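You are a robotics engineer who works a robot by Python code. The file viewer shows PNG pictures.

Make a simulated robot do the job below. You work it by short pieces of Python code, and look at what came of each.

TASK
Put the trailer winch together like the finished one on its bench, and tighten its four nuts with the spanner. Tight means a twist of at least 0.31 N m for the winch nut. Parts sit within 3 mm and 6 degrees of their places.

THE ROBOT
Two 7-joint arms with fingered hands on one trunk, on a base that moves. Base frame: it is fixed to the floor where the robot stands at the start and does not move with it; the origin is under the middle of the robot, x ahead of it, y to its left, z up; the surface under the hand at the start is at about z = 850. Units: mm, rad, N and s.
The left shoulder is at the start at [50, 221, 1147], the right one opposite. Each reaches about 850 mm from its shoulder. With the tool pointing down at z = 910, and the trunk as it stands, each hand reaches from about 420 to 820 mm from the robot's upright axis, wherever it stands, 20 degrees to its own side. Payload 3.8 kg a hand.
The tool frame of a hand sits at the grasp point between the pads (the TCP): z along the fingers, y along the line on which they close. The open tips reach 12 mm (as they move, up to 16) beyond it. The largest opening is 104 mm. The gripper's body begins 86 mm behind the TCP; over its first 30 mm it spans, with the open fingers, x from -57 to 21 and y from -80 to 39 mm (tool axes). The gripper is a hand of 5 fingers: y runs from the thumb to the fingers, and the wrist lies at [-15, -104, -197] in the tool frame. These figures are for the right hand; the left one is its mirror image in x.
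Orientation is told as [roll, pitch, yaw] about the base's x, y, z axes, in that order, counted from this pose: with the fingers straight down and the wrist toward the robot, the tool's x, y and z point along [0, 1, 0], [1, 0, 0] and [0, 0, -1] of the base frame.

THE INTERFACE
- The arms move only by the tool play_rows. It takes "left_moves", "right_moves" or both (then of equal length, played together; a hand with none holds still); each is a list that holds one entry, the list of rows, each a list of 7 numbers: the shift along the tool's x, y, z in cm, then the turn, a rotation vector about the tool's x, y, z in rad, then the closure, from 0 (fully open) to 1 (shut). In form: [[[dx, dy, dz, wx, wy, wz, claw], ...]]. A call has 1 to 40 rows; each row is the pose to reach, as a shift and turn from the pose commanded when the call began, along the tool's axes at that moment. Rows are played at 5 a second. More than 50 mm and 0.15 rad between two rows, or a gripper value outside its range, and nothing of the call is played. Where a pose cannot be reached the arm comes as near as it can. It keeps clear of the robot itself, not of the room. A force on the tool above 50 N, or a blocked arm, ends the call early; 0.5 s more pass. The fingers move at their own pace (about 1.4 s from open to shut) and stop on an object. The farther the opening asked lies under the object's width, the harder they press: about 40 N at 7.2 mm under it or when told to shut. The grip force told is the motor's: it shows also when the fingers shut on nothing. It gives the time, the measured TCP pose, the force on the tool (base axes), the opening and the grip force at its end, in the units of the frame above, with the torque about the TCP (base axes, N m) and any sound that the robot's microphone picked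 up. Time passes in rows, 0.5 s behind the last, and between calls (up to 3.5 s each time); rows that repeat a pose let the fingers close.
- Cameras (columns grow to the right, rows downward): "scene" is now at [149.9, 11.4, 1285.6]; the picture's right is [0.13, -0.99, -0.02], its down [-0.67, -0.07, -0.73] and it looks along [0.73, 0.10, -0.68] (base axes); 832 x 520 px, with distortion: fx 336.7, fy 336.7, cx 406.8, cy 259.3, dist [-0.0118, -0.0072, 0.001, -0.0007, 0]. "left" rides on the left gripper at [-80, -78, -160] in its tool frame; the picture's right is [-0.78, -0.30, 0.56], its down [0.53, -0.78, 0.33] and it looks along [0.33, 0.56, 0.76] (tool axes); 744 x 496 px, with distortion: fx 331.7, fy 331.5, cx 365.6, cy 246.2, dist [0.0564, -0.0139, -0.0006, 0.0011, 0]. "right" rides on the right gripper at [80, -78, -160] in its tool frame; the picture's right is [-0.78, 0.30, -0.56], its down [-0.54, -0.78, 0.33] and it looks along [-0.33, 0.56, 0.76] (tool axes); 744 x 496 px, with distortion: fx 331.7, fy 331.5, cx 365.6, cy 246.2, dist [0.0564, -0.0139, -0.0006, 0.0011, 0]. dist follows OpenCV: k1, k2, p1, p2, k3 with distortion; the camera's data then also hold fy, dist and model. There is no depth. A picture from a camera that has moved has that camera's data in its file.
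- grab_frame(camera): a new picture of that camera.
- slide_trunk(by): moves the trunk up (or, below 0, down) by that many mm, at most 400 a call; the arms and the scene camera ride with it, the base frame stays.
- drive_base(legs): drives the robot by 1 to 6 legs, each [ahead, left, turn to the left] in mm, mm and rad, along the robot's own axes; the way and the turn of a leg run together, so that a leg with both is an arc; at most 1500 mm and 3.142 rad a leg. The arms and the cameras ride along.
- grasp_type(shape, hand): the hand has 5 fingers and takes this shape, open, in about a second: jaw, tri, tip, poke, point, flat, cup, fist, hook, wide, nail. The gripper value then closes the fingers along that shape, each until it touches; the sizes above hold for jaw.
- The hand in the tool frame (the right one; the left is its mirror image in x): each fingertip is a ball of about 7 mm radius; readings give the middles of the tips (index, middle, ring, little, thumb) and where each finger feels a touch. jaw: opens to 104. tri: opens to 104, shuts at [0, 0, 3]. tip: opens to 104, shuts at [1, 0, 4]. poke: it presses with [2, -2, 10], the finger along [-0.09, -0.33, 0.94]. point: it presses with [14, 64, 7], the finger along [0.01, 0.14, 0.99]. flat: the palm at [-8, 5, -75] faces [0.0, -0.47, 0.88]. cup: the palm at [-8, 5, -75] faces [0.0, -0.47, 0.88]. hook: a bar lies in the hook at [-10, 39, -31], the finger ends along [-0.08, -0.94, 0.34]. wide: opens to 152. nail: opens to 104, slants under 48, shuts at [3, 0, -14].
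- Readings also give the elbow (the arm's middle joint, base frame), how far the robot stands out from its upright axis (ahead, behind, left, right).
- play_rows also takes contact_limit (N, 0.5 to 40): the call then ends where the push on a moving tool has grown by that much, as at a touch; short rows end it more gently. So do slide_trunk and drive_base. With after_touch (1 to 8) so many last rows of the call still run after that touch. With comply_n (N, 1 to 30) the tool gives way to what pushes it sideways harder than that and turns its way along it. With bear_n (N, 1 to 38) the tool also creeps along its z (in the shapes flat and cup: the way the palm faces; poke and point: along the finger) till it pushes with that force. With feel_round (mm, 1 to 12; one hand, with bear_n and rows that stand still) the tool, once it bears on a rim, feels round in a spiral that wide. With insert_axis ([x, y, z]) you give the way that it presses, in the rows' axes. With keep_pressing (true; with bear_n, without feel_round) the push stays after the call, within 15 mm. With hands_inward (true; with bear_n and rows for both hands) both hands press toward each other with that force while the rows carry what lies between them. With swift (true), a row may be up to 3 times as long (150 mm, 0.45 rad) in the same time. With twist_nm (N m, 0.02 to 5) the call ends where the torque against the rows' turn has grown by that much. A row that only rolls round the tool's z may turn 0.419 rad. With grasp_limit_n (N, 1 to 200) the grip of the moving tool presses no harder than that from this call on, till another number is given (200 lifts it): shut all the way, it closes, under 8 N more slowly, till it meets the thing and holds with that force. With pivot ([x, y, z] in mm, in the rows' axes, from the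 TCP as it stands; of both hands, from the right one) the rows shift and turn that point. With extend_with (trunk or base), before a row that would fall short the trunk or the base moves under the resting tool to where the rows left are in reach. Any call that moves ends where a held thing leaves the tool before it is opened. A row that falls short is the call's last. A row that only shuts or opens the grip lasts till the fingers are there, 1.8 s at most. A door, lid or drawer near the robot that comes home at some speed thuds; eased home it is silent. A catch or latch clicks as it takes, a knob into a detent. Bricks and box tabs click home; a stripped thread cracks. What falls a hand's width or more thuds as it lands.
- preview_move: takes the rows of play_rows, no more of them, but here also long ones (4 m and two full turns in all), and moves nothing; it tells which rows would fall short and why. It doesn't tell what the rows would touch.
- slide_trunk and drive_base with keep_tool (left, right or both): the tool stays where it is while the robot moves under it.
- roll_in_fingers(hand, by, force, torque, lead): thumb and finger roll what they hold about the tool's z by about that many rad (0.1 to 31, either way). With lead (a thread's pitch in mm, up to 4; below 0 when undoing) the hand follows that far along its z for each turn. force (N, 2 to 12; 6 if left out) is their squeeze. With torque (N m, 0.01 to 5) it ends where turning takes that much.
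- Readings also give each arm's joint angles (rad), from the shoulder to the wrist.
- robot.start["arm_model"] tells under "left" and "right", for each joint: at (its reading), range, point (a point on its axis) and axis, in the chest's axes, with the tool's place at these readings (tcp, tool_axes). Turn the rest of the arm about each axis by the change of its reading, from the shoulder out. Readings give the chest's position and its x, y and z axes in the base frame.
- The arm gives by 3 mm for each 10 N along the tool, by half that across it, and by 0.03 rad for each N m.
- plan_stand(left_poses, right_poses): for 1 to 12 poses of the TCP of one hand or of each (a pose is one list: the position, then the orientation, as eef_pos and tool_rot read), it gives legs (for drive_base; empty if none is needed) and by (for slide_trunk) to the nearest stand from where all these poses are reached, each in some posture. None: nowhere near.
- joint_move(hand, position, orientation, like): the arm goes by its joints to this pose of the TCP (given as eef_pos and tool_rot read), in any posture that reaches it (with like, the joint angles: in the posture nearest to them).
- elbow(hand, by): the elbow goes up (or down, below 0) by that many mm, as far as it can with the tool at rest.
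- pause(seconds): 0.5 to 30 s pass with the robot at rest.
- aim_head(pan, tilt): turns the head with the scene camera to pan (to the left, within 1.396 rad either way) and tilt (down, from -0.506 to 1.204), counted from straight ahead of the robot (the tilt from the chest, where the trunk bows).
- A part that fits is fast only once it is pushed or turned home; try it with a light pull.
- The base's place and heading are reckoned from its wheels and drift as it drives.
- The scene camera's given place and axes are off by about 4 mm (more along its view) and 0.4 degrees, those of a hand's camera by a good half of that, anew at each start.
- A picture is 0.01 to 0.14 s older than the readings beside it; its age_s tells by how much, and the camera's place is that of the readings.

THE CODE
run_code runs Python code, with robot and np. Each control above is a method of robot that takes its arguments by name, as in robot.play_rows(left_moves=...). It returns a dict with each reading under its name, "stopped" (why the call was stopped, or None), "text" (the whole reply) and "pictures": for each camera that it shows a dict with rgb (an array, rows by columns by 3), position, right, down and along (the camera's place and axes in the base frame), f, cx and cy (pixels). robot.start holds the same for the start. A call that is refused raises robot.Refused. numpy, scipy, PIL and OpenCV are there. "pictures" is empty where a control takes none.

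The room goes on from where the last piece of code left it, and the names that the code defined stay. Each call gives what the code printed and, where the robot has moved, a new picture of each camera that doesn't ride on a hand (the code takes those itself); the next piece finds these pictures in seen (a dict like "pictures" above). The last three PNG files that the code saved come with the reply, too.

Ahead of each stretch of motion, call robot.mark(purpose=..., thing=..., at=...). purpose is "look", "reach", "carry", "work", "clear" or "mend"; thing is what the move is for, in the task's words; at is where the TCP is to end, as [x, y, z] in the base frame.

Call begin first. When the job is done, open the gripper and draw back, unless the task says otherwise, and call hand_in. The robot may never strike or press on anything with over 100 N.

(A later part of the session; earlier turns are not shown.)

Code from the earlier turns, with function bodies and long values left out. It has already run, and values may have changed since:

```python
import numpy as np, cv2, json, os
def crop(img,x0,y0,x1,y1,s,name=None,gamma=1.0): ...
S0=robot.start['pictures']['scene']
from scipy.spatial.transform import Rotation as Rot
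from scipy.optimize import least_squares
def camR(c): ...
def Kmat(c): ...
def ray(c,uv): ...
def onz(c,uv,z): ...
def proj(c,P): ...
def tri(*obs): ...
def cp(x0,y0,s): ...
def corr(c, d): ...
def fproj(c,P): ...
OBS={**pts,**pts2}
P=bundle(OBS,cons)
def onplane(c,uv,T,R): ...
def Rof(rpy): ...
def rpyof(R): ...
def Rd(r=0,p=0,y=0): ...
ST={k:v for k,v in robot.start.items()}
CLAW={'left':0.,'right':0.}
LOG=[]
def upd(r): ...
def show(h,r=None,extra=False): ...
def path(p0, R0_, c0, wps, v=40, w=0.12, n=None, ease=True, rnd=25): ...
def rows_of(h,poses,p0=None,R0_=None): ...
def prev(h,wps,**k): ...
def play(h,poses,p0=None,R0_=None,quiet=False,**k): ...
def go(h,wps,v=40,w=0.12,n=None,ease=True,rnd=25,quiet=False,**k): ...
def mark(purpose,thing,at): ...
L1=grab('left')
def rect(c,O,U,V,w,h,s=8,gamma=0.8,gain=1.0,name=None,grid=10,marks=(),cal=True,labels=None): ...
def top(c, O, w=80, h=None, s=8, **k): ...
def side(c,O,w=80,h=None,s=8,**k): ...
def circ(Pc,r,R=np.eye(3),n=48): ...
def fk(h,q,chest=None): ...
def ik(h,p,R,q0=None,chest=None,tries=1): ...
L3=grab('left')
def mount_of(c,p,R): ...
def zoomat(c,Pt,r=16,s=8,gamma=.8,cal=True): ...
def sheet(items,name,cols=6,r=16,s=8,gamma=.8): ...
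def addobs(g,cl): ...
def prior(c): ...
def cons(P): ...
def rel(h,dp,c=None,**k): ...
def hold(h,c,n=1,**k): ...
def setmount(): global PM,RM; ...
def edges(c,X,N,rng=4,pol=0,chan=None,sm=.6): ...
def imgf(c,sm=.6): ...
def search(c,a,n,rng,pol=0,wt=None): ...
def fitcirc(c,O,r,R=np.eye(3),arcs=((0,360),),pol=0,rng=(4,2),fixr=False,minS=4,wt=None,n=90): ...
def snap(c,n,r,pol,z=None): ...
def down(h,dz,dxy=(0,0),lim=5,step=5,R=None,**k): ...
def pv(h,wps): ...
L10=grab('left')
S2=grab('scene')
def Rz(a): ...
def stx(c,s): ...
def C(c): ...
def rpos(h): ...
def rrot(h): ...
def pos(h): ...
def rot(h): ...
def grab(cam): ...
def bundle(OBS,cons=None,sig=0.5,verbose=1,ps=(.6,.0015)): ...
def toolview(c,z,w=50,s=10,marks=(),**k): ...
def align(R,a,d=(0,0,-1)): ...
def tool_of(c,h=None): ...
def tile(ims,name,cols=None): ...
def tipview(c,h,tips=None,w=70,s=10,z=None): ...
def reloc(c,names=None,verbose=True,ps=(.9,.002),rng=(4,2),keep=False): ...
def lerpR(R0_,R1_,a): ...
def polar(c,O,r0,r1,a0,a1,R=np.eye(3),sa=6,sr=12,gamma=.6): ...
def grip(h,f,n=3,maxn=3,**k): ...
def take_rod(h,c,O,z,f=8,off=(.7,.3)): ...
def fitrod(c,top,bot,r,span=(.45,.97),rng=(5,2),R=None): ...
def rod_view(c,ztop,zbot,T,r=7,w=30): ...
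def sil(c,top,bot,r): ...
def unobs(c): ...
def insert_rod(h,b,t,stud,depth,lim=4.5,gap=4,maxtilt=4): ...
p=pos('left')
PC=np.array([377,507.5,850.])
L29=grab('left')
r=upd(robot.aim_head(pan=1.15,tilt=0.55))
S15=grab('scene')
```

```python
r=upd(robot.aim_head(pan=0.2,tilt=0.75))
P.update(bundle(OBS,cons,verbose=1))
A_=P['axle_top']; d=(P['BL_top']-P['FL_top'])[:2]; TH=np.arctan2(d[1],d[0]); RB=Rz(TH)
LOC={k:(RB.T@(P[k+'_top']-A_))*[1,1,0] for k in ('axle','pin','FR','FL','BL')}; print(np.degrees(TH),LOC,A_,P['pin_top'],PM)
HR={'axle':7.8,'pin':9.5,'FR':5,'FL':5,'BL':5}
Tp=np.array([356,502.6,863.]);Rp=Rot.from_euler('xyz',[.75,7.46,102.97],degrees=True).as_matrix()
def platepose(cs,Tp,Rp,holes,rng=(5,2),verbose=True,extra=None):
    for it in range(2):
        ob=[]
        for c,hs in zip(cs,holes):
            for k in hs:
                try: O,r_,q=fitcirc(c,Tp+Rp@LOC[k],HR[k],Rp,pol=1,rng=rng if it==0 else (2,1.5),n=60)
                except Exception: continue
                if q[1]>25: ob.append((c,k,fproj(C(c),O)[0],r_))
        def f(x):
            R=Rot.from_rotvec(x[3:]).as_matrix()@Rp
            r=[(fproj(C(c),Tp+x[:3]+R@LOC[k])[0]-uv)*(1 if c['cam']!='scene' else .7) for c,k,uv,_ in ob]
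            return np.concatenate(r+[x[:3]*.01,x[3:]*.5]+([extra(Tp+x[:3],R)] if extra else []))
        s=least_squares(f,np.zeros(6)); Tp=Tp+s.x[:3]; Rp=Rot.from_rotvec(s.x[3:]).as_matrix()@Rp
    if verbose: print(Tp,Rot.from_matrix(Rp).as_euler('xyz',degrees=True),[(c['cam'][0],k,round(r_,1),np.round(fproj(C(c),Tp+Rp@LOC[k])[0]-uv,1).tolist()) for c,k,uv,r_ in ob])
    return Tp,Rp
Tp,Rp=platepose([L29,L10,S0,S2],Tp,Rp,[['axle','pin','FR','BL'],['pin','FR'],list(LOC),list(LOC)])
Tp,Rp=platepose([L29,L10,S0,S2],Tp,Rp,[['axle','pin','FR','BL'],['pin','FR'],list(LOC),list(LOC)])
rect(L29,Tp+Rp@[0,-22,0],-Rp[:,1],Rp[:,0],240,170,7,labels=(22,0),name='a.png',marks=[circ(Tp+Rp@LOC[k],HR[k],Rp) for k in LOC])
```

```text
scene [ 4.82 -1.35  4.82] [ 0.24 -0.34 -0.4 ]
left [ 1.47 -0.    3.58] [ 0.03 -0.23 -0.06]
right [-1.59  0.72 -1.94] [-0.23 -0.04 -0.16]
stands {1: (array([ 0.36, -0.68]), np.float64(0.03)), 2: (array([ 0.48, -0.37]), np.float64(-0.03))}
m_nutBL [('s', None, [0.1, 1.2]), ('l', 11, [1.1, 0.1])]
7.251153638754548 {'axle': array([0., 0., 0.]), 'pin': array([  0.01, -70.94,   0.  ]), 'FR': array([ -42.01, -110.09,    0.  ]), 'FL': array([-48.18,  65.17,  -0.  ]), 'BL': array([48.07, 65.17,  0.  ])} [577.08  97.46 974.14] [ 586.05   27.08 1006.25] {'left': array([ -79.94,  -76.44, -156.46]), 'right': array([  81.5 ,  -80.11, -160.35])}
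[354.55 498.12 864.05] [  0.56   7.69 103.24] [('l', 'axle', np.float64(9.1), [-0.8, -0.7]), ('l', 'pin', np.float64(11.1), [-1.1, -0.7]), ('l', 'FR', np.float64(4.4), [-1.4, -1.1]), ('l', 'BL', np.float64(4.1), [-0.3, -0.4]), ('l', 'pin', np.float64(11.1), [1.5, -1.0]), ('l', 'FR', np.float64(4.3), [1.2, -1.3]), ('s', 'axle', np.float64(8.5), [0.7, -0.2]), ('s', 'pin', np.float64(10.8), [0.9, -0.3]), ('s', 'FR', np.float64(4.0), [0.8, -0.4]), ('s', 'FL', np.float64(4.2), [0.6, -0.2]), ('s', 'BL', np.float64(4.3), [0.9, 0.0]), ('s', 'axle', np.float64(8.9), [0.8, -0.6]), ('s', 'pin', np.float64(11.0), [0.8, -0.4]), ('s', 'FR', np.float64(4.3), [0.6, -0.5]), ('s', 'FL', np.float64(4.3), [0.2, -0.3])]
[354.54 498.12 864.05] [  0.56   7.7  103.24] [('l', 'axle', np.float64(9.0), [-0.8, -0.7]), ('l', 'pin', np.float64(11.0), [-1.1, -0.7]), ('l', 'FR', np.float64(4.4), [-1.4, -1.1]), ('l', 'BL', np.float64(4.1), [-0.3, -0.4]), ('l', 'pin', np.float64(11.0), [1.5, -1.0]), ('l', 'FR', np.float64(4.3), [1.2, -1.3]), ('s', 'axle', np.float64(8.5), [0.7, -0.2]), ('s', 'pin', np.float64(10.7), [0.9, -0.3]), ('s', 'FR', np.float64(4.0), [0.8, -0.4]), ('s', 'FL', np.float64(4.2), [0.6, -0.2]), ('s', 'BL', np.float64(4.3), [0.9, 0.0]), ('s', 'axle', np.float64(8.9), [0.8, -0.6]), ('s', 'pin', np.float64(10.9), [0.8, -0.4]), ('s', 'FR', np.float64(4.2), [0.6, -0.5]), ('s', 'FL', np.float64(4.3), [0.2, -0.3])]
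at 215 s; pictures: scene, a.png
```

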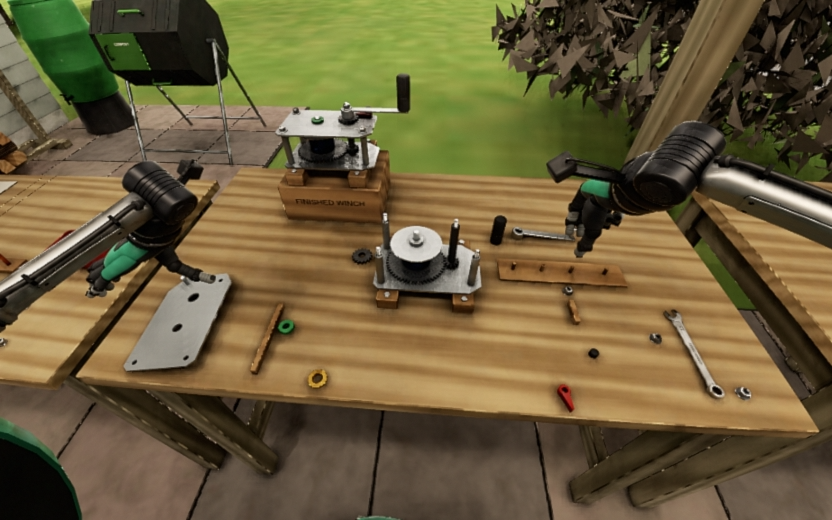

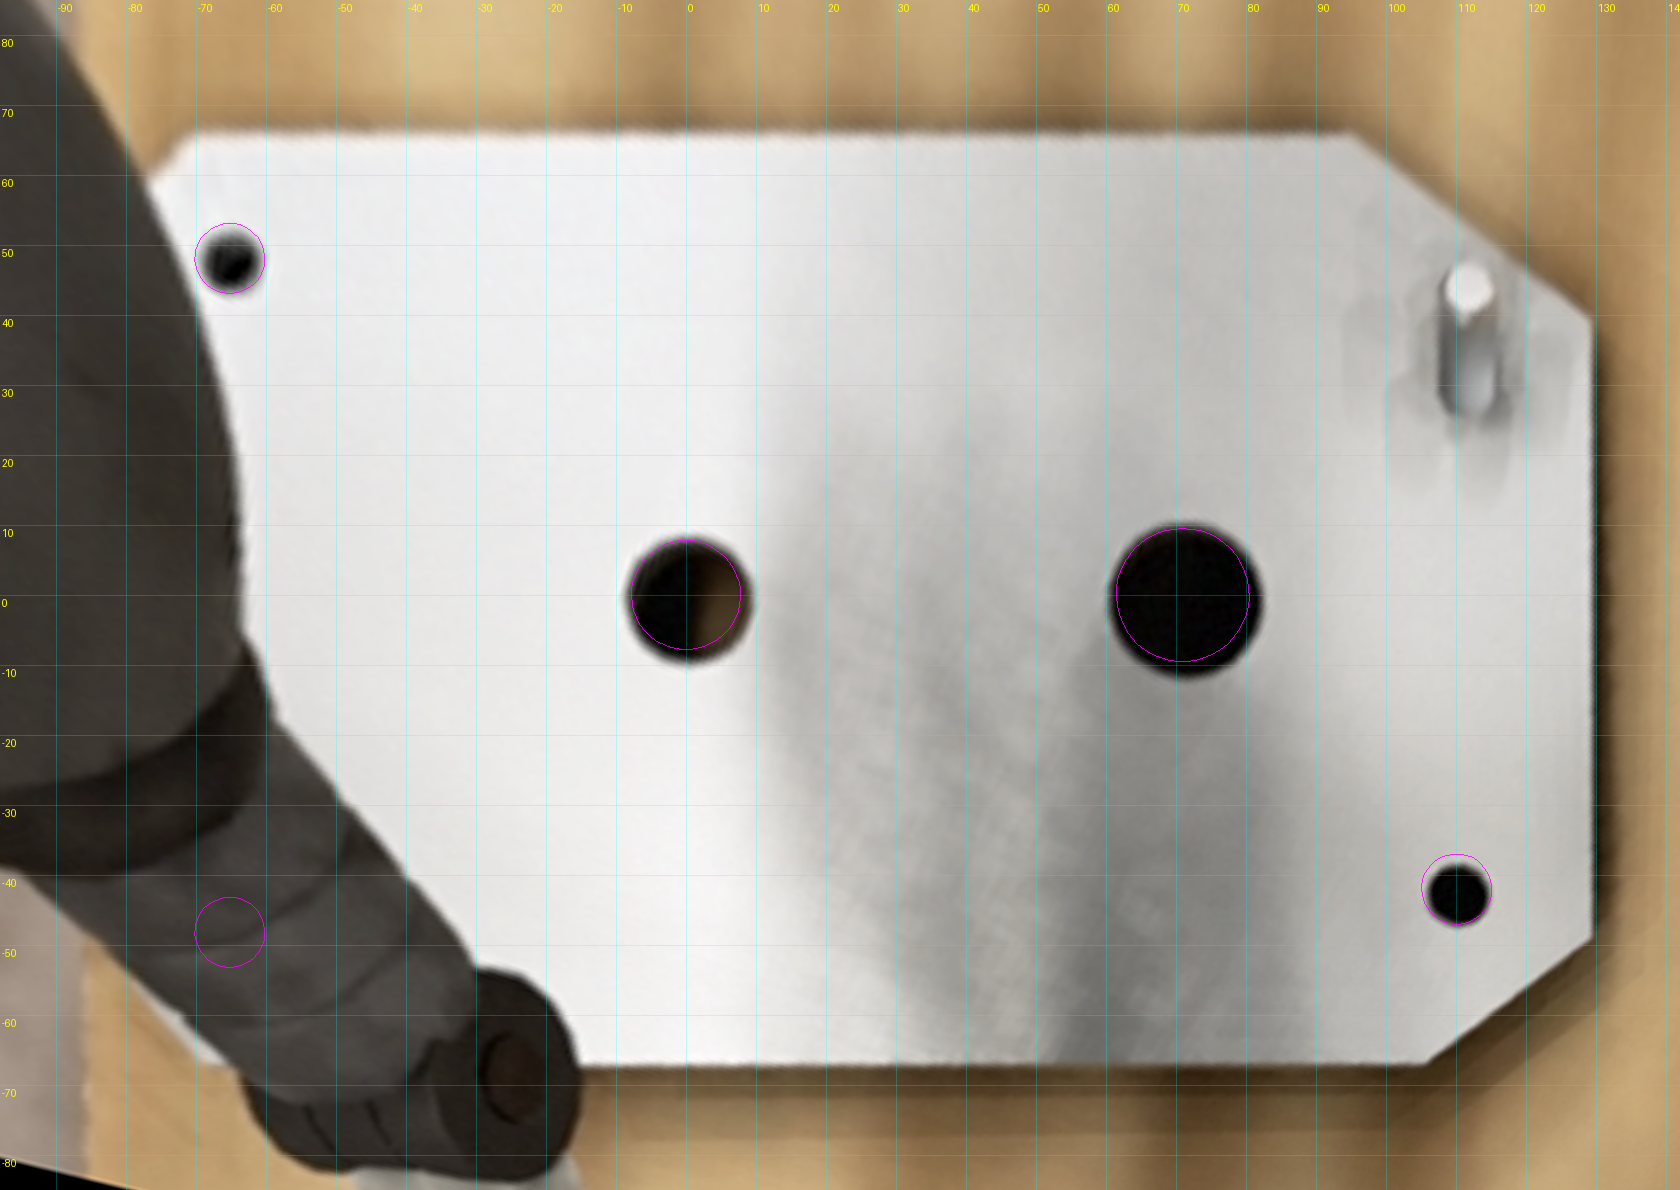

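```python
p,R=tool_of(L29); G=Tp+Rp@[0,-24,0]; d=G-p; print(G,p)
Rg=Rd(0,0,103.2); p0=pos('left'); zt=861-14.6
mark('reach','top plate',(G[0],G[1],zt))
r=go('left',[(p0+[d[0],d[1],-45],Rg,0),(p0+[d[0],d[1],876-p0[2]],None,0)],v=28); show('left',r,True)
r=down('left',pos('left')[2]-zt,lim=3.5,step=4); show('left',r,True)
L30=grab('left'); S16=grab('scene')
Tq,Rq=platepose([L30],Tp,Rp,[['axle','pin','FR']],rng=(9,3))
tile([crop(L30['rgb'],250,100,744,496,2.2),crop(S16['rgb'],90,230,270,390,5)],'a.png')
```

```text
[377.91 503.58 863.82] [384.16 494.53 950.11]
left t 216.5 pos [377.2, 505.1, 874.8] rot [ -0.2   0.  103.4] F [0.2, 0.3, 0.0] T [0.01, 0.0, 0.0] w 151.9 g 0.0 stopped None
   | left joints allow a turn about the tool's z of: [1.745, -1.047]
left t 216.5 pos [377.2, 505.1, 874.8] rot [ -0.2   0.  103.4] F [0.2, 0.3, 0.0] T [0.01, 0.0, 0.0] w 151.9 g 0.0 stopped None
   | left joints allow a turn about the tool's z of: [1.745, -1.047]
   tips [[-6.8, 82.3, -14.9], [10.9, 82.7, -14.2], [28.0, 82.9, -17.1], [45.0, 76.7, -35.5], [0.0, -84.2, -16.1]] q [0.133, 1.035, -0.253, 1.759, 0.445, -1.847, 2.025]
left t 218.8 pos [377.9, 503.2, 852.1] rot [ -0.1   0.2 103.4] F [0.8, -0.6, 1.7] T [-0.06, -0.01, 0.06] w 152.1 g 0.0 stopped stopped in row 8 (left hand): the force on the tool changed by as much as was asked; the commanded pose now lies on the row's line, as far along as the tool got
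   | left_touch: [-, -, -, -, [0.7, -64.9, -19.3]]
   | left joints allow a turn about the tool's z of: [3.142, -1.222]
   | stopped in row 8 (left hand): the force on the tool changed by as much as was asked; the commanded pose now lies on the row's line, as far along as the tool got
left t 218.8 pos [377.9, 503.2, 852.1] rot [ -0.1   0.2 103.4] F [0.8, -0.6, 1.7] T [-0.06, -0.01, 0.06] w 152.1 g 0.0 stopped stopped in row 8 (left hand): the force on the tool changed by as much as was asked; the commanded pose now lies on the row's line, as far along as the tool got
   | left_touch: [-, -, -, -, [0.7, -64.9, -19.3]]
   | left joints allow a turn about the tool's z of: [3.142, -1.222]
   | stopped in row 8 (left hand): the force on the tool changed by as much as was asked; the commanded pose now lies on the row's line, as far along as the tool got
   tips [[-6.8, 82.3, -14.9], [10.9, 82.7, -14.2], [28.0, 82.9, -17.1], [45.0, 76.7, -35.5], [-0.5, -84.4, -15.1]] q [0.138, 1.014, -0.295, 1.714, 0.428, -1.798, 2.04]
[354.48 497.58 863.31] [  2.26   3.34 103.95] [('l', 'axle', np.float64(8.5), [-0.0, 0.0]), ('l', 'FR', np.float64(4.7), [0.0, -0.0])]
at 219 s; pictures: scene, a.png
```

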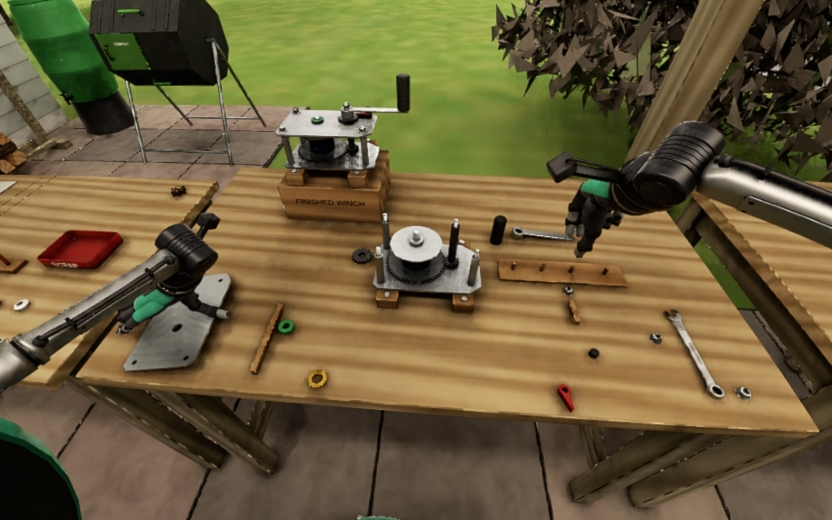

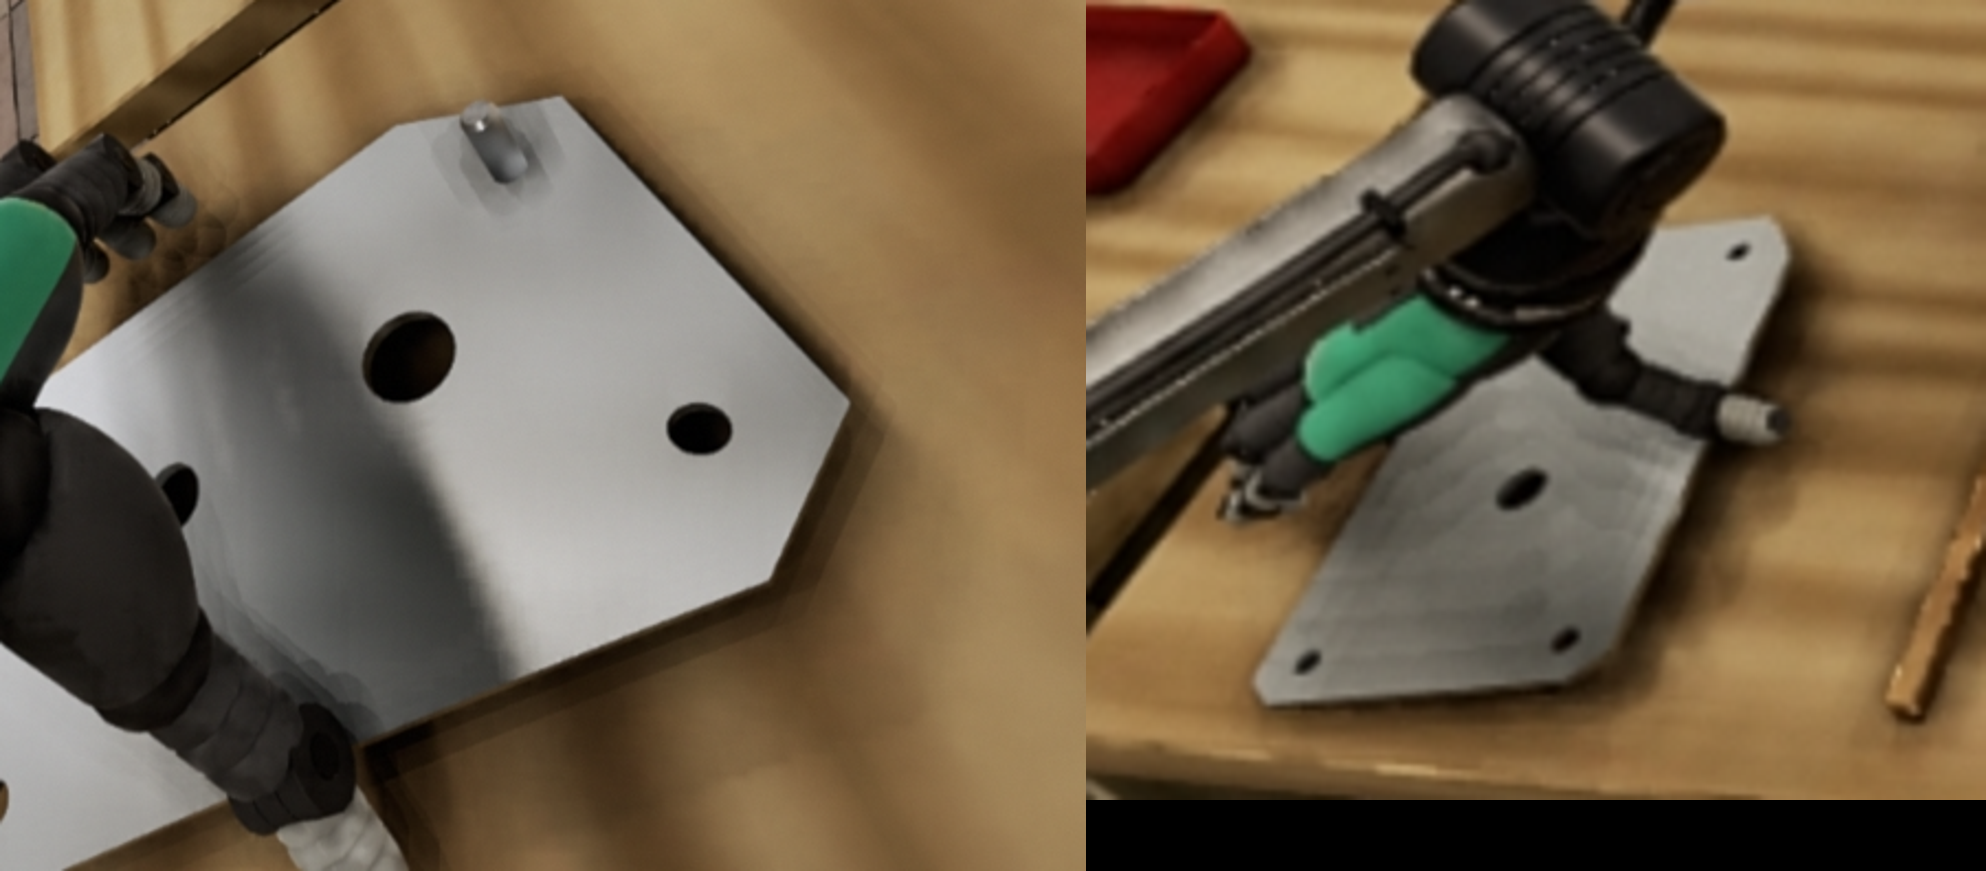

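```python
def sideview(c,x=0,w=130,h=110,s=5,c0=(-55,-30),marks=()):
    p,R=tool_of(c); ms=[circ(p+R@np.array(m,float),7,R[:,[1,2,0]]) for m in marks]
    return rect(c,p+R@[x,c0[0],c0[1]],R[:,1],-R[:,2],w,h,s,labels=(c0[0],-c0[1]),gamma=.55,marks=ms)
tile([sideview(L30,marks=[(-.5,-84.4,-15.1)]),sideview(L1,marks=[(.9,-58.7,1.7)]),sideview(L3,marks=[(0,-33.4,2.5)]),
      sideview(L30,-7,c0=(55,-30),marks=[(-6.8,82.3,-14.9)]),sideview(L1,-6,c0=(55,-30),marks=[(-5.9,57.9,2.5)]),sideview(L3,-8,c0=(55,-30),marks=[(-8.3,33.1,3.6)])],'a.png',3)
```

```text
at 219 s; pictures: a.png
```

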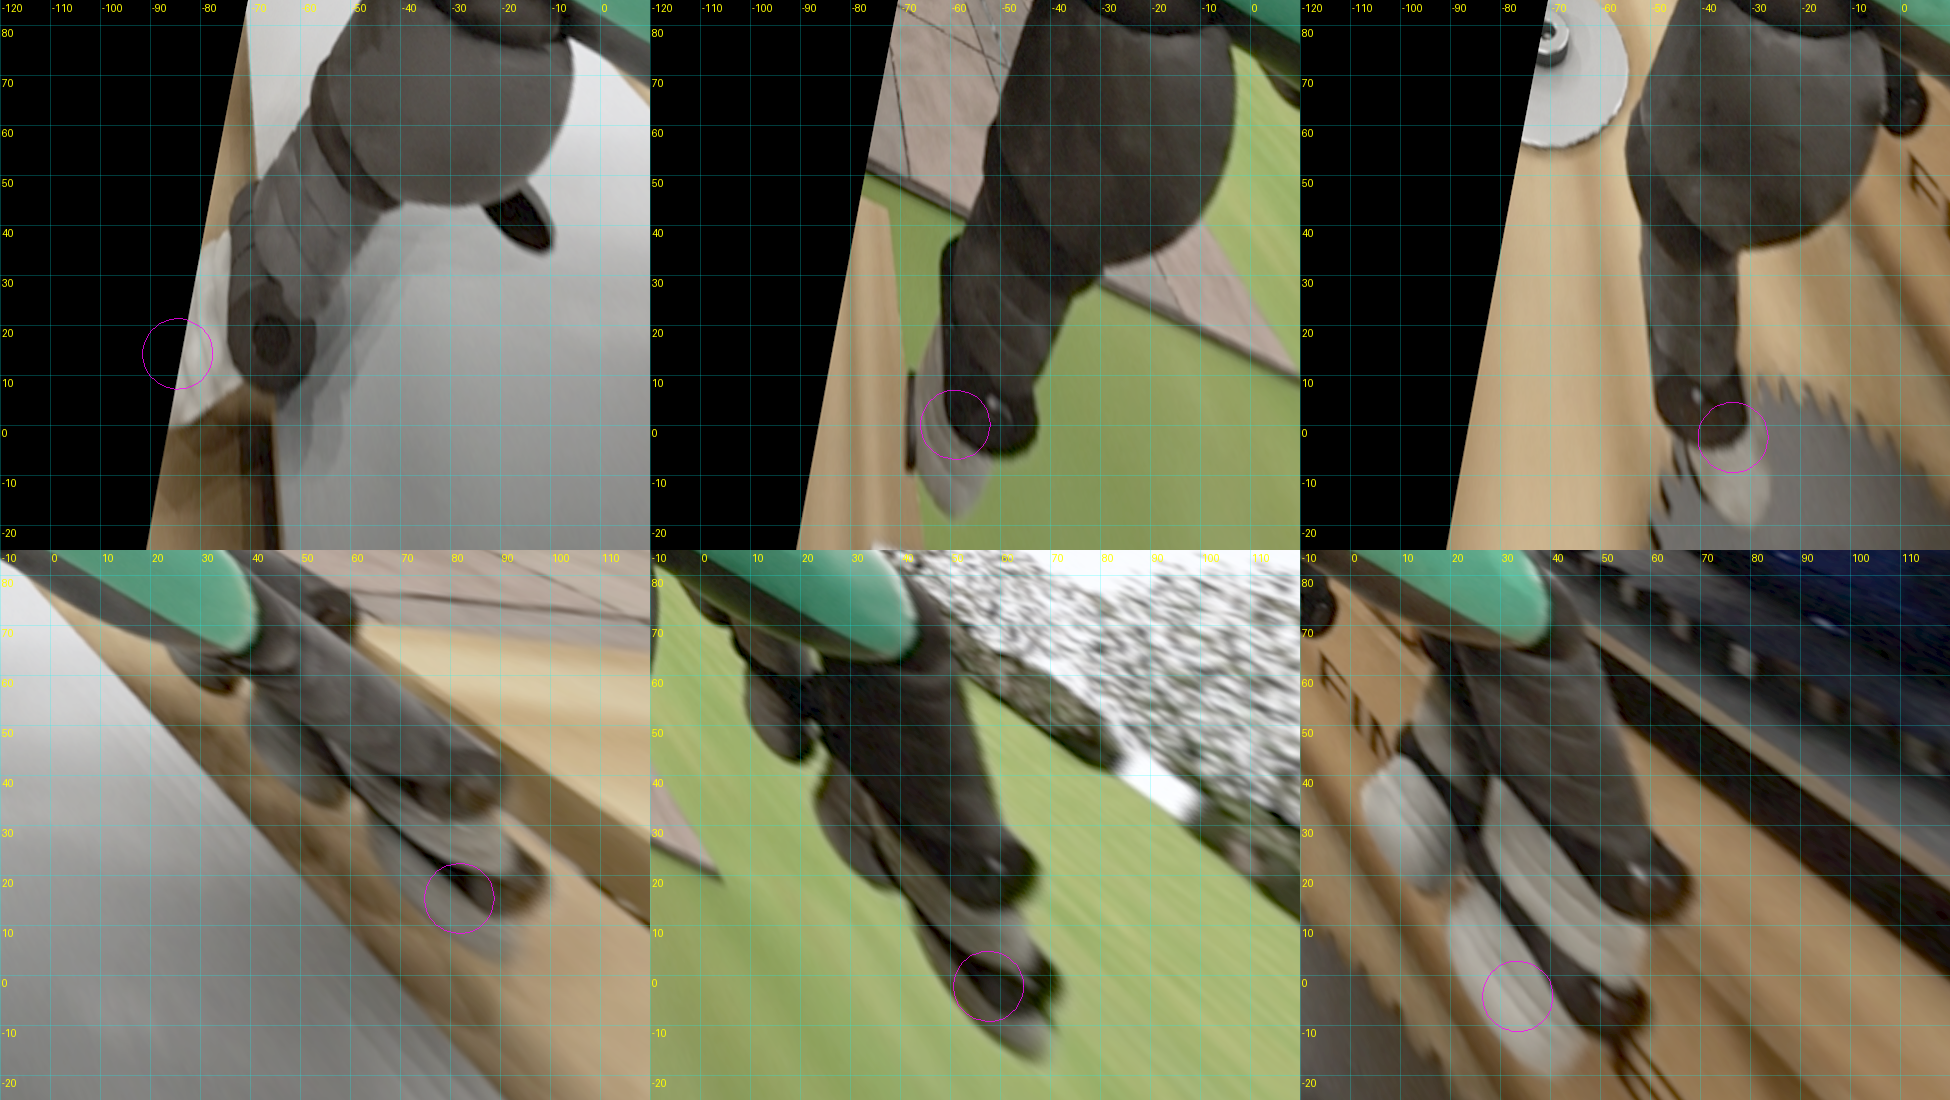

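```python
import inspect
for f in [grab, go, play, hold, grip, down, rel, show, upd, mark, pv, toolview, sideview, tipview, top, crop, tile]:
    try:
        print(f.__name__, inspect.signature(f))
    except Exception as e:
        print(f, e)
cl=grab('left'); cs=grab('scene')
from PIL import Image
print(type(cl), cl.keys() if hasattr(cl,'keys') else None)
Image.fromarray(cl['rgb']).resize((1488,992),Image.LANCZOS).save('a.png')
Image.fromarray(cs['rgb']).resize((1664,1040),Image.LANCZOS).save('b.png')
print(ST.keys())
```

```text
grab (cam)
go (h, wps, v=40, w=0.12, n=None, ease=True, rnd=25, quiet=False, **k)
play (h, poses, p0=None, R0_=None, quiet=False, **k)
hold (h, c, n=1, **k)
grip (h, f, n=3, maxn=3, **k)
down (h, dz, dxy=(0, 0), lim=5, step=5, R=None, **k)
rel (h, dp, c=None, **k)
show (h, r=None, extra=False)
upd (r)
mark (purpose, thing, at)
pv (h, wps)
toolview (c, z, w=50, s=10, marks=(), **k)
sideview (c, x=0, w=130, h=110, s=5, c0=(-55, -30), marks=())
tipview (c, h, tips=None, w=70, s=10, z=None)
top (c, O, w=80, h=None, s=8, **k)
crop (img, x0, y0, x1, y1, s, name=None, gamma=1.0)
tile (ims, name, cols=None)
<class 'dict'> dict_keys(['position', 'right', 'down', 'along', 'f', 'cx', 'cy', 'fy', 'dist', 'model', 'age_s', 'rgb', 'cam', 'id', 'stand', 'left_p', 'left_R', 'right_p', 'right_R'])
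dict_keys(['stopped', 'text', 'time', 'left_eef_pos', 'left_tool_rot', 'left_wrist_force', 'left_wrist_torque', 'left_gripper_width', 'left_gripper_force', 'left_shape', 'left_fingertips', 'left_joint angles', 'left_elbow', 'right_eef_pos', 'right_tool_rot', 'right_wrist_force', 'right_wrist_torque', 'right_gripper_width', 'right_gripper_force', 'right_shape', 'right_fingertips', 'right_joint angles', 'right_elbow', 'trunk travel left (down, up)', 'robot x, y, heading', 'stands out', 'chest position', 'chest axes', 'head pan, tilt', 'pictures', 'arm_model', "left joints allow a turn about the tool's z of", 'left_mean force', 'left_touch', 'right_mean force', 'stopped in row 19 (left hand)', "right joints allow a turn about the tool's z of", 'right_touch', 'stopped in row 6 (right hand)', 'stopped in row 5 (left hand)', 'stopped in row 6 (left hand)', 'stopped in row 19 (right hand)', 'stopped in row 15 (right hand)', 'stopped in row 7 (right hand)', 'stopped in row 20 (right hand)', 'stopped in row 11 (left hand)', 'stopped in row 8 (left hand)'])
at 219 s; pictures: a.png, b.png
```

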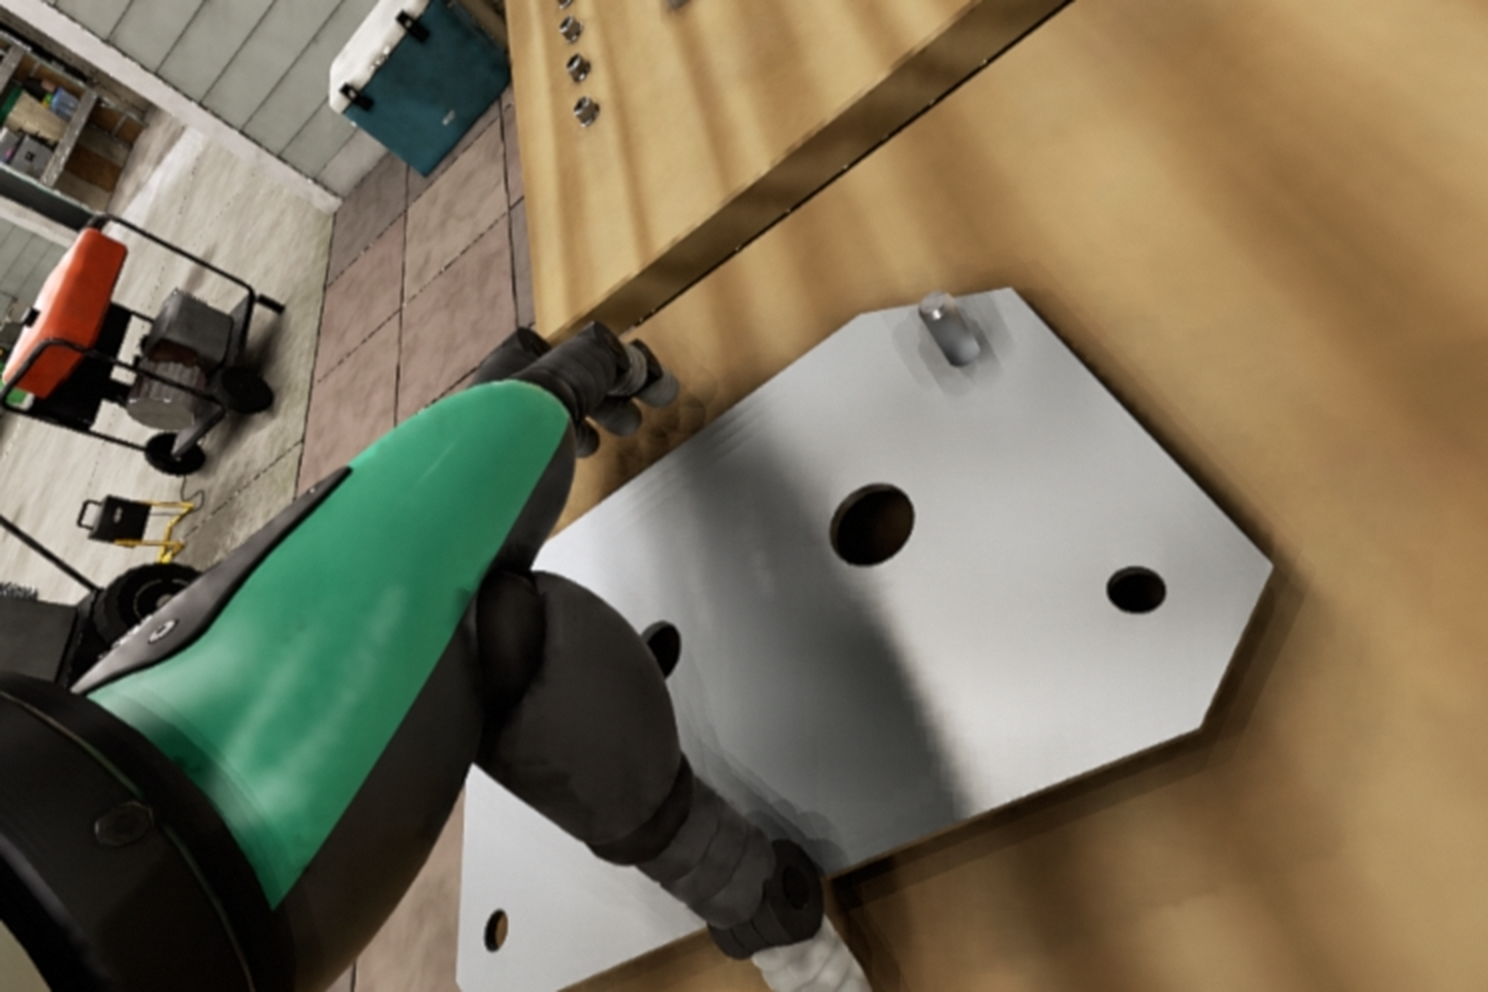

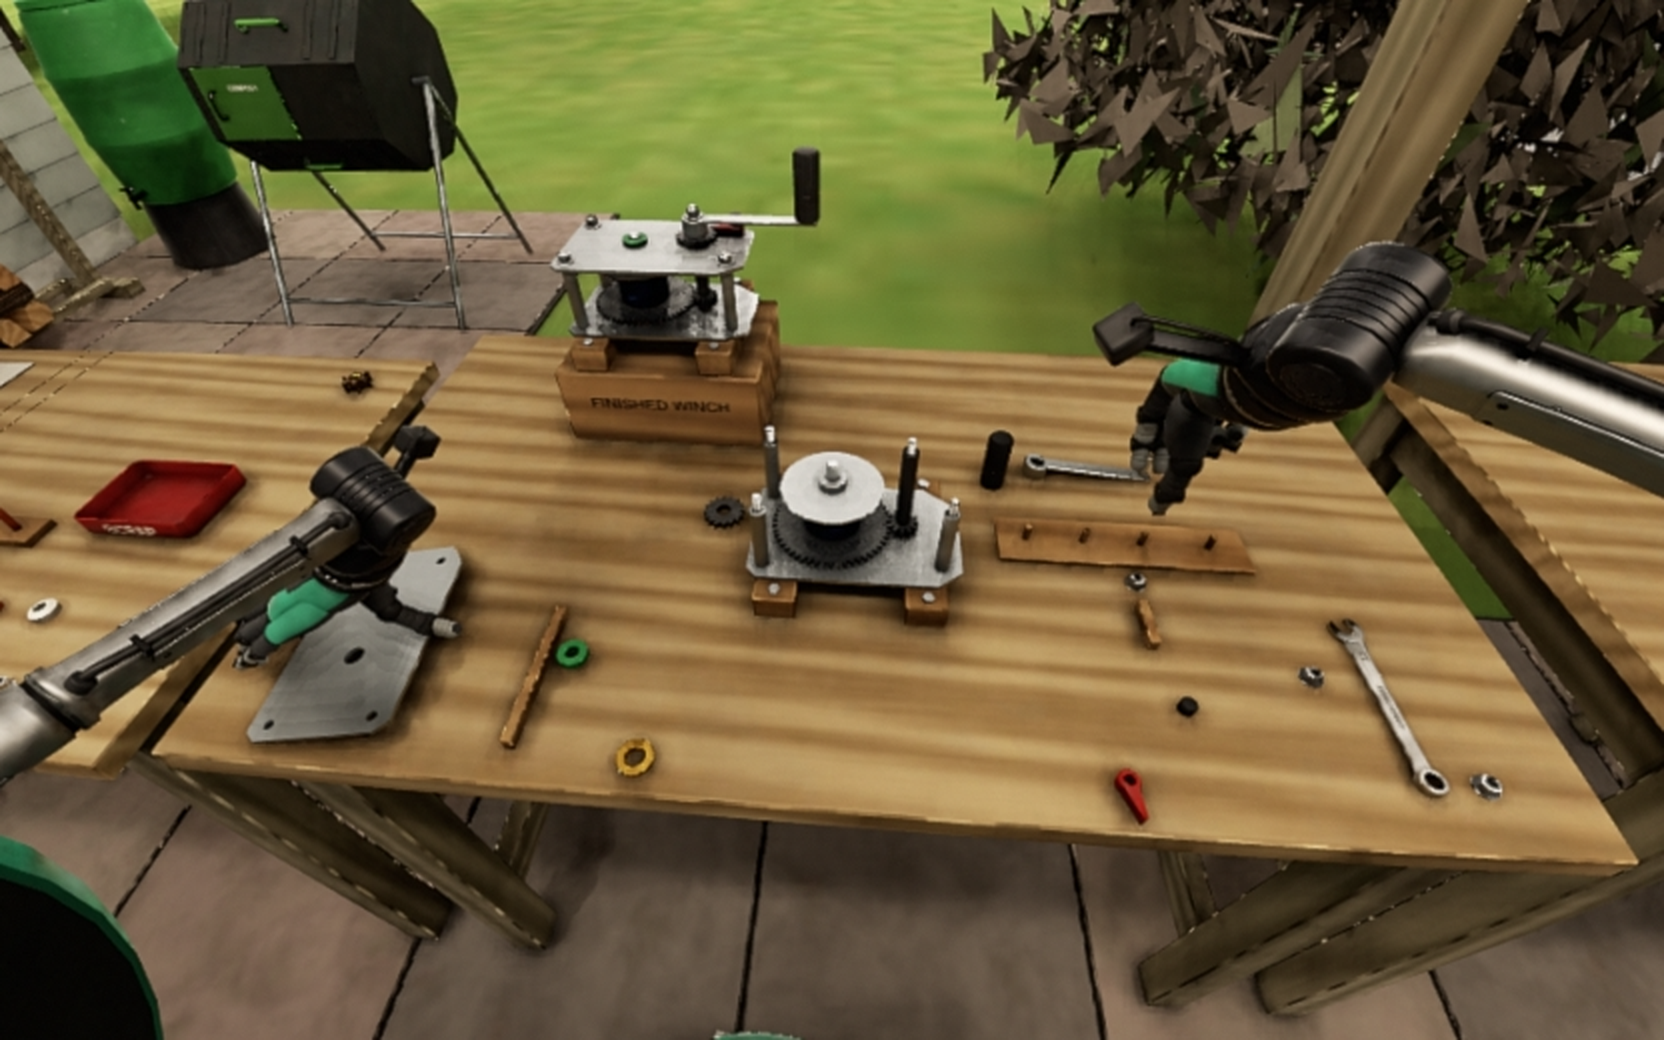

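```python
print(ST['text'])
print(len(LOG), type(LOG[0]))
seenk=set()
for r in LOG:
    for h in ('left','right'):
        try:
            k=(h,r[h+'_shape'],round(r[h+'_gripper_width']/6))
            if k in seenk: continue
            seenk.add(k)
            print(h,r[h+'_shape'],round(r[h+'_gripper_width'],1),round(r[h+'_gripper_force'],1),np.round(np.array(r[h+'_fingertips'] if not isinstance(r[h+'_fingertips'],dict) else list(r[h+'_fingertips'].values())),0).tolist())
        except Exception as e:
            print('err',e); break
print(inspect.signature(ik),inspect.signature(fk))
print(robot.start['arm_model']['left'])
```

```text
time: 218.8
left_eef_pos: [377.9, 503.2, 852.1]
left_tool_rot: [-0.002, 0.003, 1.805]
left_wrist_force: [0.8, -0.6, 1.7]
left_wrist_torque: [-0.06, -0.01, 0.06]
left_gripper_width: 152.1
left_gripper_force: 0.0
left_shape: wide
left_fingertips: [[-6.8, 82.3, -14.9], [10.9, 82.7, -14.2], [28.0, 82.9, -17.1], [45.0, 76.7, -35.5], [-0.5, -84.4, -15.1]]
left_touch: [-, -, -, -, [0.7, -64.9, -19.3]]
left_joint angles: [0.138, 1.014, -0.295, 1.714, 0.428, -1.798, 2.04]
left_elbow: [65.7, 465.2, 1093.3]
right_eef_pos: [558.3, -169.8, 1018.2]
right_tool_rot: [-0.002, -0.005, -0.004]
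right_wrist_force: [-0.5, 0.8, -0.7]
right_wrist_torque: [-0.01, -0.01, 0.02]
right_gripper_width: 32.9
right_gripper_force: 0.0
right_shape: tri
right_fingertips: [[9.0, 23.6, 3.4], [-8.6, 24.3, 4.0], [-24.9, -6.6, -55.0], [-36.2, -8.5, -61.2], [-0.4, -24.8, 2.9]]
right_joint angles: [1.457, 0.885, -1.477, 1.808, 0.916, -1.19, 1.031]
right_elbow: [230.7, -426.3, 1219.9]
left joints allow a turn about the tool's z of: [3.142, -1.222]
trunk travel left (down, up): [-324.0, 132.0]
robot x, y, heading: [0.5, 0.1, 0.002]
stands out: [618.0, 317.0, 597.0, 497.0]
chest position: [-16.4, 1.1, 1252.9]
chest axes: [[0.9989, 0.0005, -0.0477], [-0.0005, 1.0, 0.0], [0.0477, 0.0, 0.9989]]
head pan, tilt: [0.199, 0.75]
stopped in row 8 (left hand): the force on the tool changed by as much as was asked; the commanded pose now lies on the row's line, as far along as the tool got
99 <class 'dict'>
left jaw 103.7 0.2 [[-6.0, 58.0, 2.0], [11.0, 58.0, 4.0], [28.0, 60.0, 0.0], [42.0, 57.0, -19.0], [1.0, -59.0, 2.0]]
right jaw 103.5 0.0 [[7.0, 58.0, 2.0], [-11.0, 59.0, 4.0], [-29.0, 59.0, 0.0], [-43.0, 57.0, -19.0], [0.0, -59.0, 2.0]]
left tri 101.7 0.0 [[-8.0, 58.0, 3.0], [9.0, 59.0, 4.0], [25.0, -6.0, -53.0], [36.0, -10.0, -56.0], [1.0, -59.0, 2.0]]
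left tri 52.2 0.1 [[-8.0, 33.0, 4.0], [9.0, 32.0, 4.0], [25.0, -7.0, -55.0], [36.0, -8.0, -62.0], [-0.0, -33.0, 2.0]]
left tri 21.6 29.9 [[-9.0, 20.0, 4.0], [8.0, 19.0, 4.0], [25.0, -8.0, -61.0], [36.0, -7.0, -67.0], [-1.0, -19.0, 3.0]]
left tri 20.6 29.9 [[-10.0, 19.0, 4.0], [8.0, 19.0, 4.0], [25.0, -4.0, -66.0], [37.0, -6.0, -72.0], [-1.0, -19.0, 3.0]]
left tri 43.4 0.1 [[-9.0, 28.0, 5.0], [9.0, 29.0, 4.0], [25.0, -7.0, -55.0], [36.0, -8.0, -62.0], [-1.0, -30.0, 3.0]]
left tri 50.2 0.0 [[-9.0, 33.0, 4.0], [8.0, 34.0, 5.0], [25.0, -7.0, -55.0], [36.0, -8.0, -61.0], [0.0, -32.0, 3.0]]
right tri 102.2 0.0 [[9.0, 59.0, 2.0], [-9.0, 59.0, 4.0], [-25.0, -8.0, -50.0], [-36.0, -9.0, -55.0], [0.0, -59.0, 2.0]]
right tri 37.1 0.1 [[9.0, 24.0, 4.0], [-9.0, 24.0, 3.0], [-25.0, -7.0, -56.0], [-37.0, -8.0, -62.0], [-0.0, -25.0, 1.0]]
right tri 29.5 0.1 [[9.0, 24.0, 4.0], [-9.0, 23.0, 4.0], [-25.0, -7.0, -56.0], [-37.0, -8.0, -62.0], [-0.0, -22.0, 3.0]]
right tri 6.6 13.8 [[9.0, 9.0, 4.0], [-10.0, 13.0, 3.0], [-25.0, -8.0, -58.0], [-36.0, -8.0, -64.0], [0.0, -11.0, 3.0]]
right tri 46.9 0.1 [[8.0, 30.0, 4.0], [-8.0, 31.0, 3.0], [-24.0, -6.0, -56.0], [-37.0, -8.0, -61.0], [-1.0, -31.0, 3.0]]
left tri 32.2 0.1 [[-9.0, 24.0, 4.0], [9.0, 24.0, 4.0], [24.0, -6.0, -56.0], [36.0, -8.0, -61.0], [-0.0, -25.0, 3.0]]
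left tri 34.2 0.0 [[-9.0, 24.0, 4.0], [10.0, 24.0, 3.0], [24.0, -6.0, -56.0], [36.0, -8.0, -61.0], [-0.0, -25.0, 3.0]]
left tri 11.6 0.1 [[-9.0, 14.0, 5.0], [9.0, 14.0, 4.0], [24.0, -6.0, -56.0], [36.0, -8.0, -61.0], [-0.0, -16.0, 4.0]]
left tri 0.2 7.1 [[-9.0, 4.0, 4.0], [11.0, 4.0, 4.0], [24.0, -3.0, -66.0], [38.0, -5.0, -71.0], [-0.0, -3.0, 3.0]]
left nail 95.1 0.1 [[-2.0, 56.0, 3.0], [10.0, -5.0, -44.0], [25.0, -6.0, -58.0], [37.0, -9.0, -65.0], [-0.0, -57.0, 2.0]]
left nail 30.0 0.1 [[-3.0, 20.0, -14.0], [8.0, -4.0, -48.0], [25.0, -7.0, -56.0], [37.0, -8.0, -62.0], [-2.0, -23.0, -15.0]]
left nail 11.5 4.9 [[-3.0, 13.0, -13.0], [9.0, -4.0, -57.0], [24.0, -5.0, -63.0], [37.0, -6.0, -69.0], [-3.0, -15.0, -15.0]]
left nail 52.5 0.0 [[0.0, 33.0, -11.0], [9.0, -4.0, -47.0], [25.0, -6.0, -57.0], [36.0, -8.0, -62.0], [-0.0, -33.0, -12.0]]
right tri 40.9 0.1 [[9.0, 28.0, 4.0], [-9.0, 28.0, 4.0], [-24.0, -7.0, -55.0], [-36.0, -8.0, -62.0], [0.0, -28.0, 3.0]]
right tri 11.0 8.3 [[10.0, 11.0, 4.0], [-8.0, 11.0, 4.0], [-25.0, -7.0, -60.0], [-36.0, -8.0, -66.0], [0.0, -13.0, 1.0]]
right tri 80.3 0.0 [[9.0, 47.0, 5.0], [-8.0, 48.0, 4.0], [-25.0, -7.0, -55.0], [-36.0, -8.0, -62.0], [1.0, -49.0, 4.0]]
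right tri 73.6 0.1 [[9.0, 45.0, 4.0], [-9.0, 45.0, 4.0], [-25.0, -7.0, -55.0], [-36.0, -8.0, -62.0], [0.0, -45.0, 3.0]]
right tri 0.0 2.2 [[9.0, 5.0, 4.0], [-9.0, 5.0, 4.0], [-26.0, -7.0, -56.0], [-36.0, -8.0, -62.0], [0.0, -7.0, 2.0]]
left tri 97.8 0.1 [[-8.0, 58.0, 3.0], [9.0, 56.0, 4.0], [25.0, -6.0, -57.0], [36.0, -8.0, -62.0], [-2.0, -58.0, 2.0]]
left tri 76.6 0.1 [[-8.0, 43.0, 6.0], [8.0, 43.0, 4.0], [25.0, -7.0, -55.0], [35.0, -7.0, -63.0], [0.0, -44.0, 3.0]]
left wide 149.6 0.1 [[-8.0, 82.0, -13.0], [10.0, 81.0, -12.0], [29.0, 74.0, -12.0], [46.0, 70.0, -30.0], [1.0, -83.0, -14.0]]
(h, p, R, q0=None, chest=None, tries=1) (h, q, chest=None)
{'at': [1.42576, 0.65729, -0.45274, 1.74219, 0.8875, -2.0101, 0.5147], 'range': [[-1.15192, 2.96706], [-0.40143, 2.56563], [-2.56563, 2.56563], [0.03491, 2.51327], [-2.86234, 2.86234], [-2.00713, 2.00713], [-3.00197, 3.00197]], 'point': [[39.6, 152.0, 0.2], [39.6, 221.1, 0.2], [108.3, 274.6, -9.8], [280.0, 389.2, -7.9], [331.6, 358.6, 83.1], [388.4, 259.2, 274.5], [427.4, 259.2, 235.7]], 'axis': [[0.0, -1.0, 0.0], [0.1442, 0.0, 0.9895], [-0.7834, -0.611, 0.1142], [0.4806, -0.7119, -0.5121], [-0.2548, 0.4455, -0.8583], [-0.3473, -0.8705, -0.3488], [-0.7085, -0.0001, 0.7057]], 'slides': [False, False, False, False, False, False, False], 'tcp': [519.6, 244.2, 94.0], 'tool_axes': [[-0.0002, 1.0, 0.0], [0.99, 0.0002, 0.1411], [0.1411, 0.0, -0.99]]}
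at 219 s; pictures: none, as the robot has not moved
```

```python
from scipy.spatial.transform import Rotation as Rot
print(ik('left',pos('left'),rot('left')))
print(Tp,Rot.from_matrix(Rp).as_euler('xyz',degrees=True),TH)
def handpose(h,T,yaw,al=15,u0=0,lift=0):
    # plate frame origin T (axle hole, at table level), level hands
    Rzz=Rot.from_euler('z',yaw,degrees=True).as_matrix()
    s=1 if h=='left' else -1
    v=(82+7.5) if h=='left' else (-129-7.5)
    R=Rzz@Rot.from_euler('x',-s*al,degrees=True).as_matrix()@Rd(0,0,0)
    return np.array(T)+Rzz@np.array([u0,v,0])+[0,0,lift],R
for h in ('left','right'):
    p,R=handpose(h,(354.5,498.1,860),103.24); print(h,p.round(),R[:,2].round(2))
L=[];Rr=[]
def plist(p,R): return list(map(float,p))+list(map(float,np.radians(rpyof(R))))
print(rpyof(rot('left')))
pl=[plist(*handpose('left',(354.5,498.1,z),103.24)) for z in (860,960)]
pr=[plist(*handpose('right',(354.5,498.1,z),103.24)) for z in (860,960)]
print(pl,pr)
print(robot.plan_stand(left_poses=pl,right_poses=pr))
```

```text
(np.float64(0.0010566855405814788), array([ 0.3 ,  1.16, -0.56,  1.71,  0.59, -1.73,  2.17]))
[354.54 498.12 864.05] [  0.56   7.7  103.24] 0.12655650556423437
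left [267. 478. 860.] [ 0.25  0.06 -0.97]
right [487. 529. 860.] [-0.25 -0.06 -0.97]
[-0.   0.   1.8]
[[267.3789774248683, 477.60177018707725, 860.0, -0.004569261296800629, 0.0, 0.0314487024187798], [267.3789774248683, 477.60177018707725, 960.0, -0.004569261296800629, 0.0, 0.0314487024187798]] [[487.37172716765895, 529.362663345966, 860.0, 0.004569261296800629, 0.0, 0.0314487024187798], [487.37172716765895, 529.362663345966, 960.0, 0.004569261296800629, 0.0, 0.0314487024187798]]
{'stopped': None, 'text': 'legs: [[-75.0, 375.0, 0.0], [0.0, 0.0, 0.262]]\nby: -100.0', 'legs': [[-75.0, 375.0, 0.0], [0.0, 0.0, 0.262]], 'by': -100.0, 'pictures': {}}
at 219 s; pictures: scene
```

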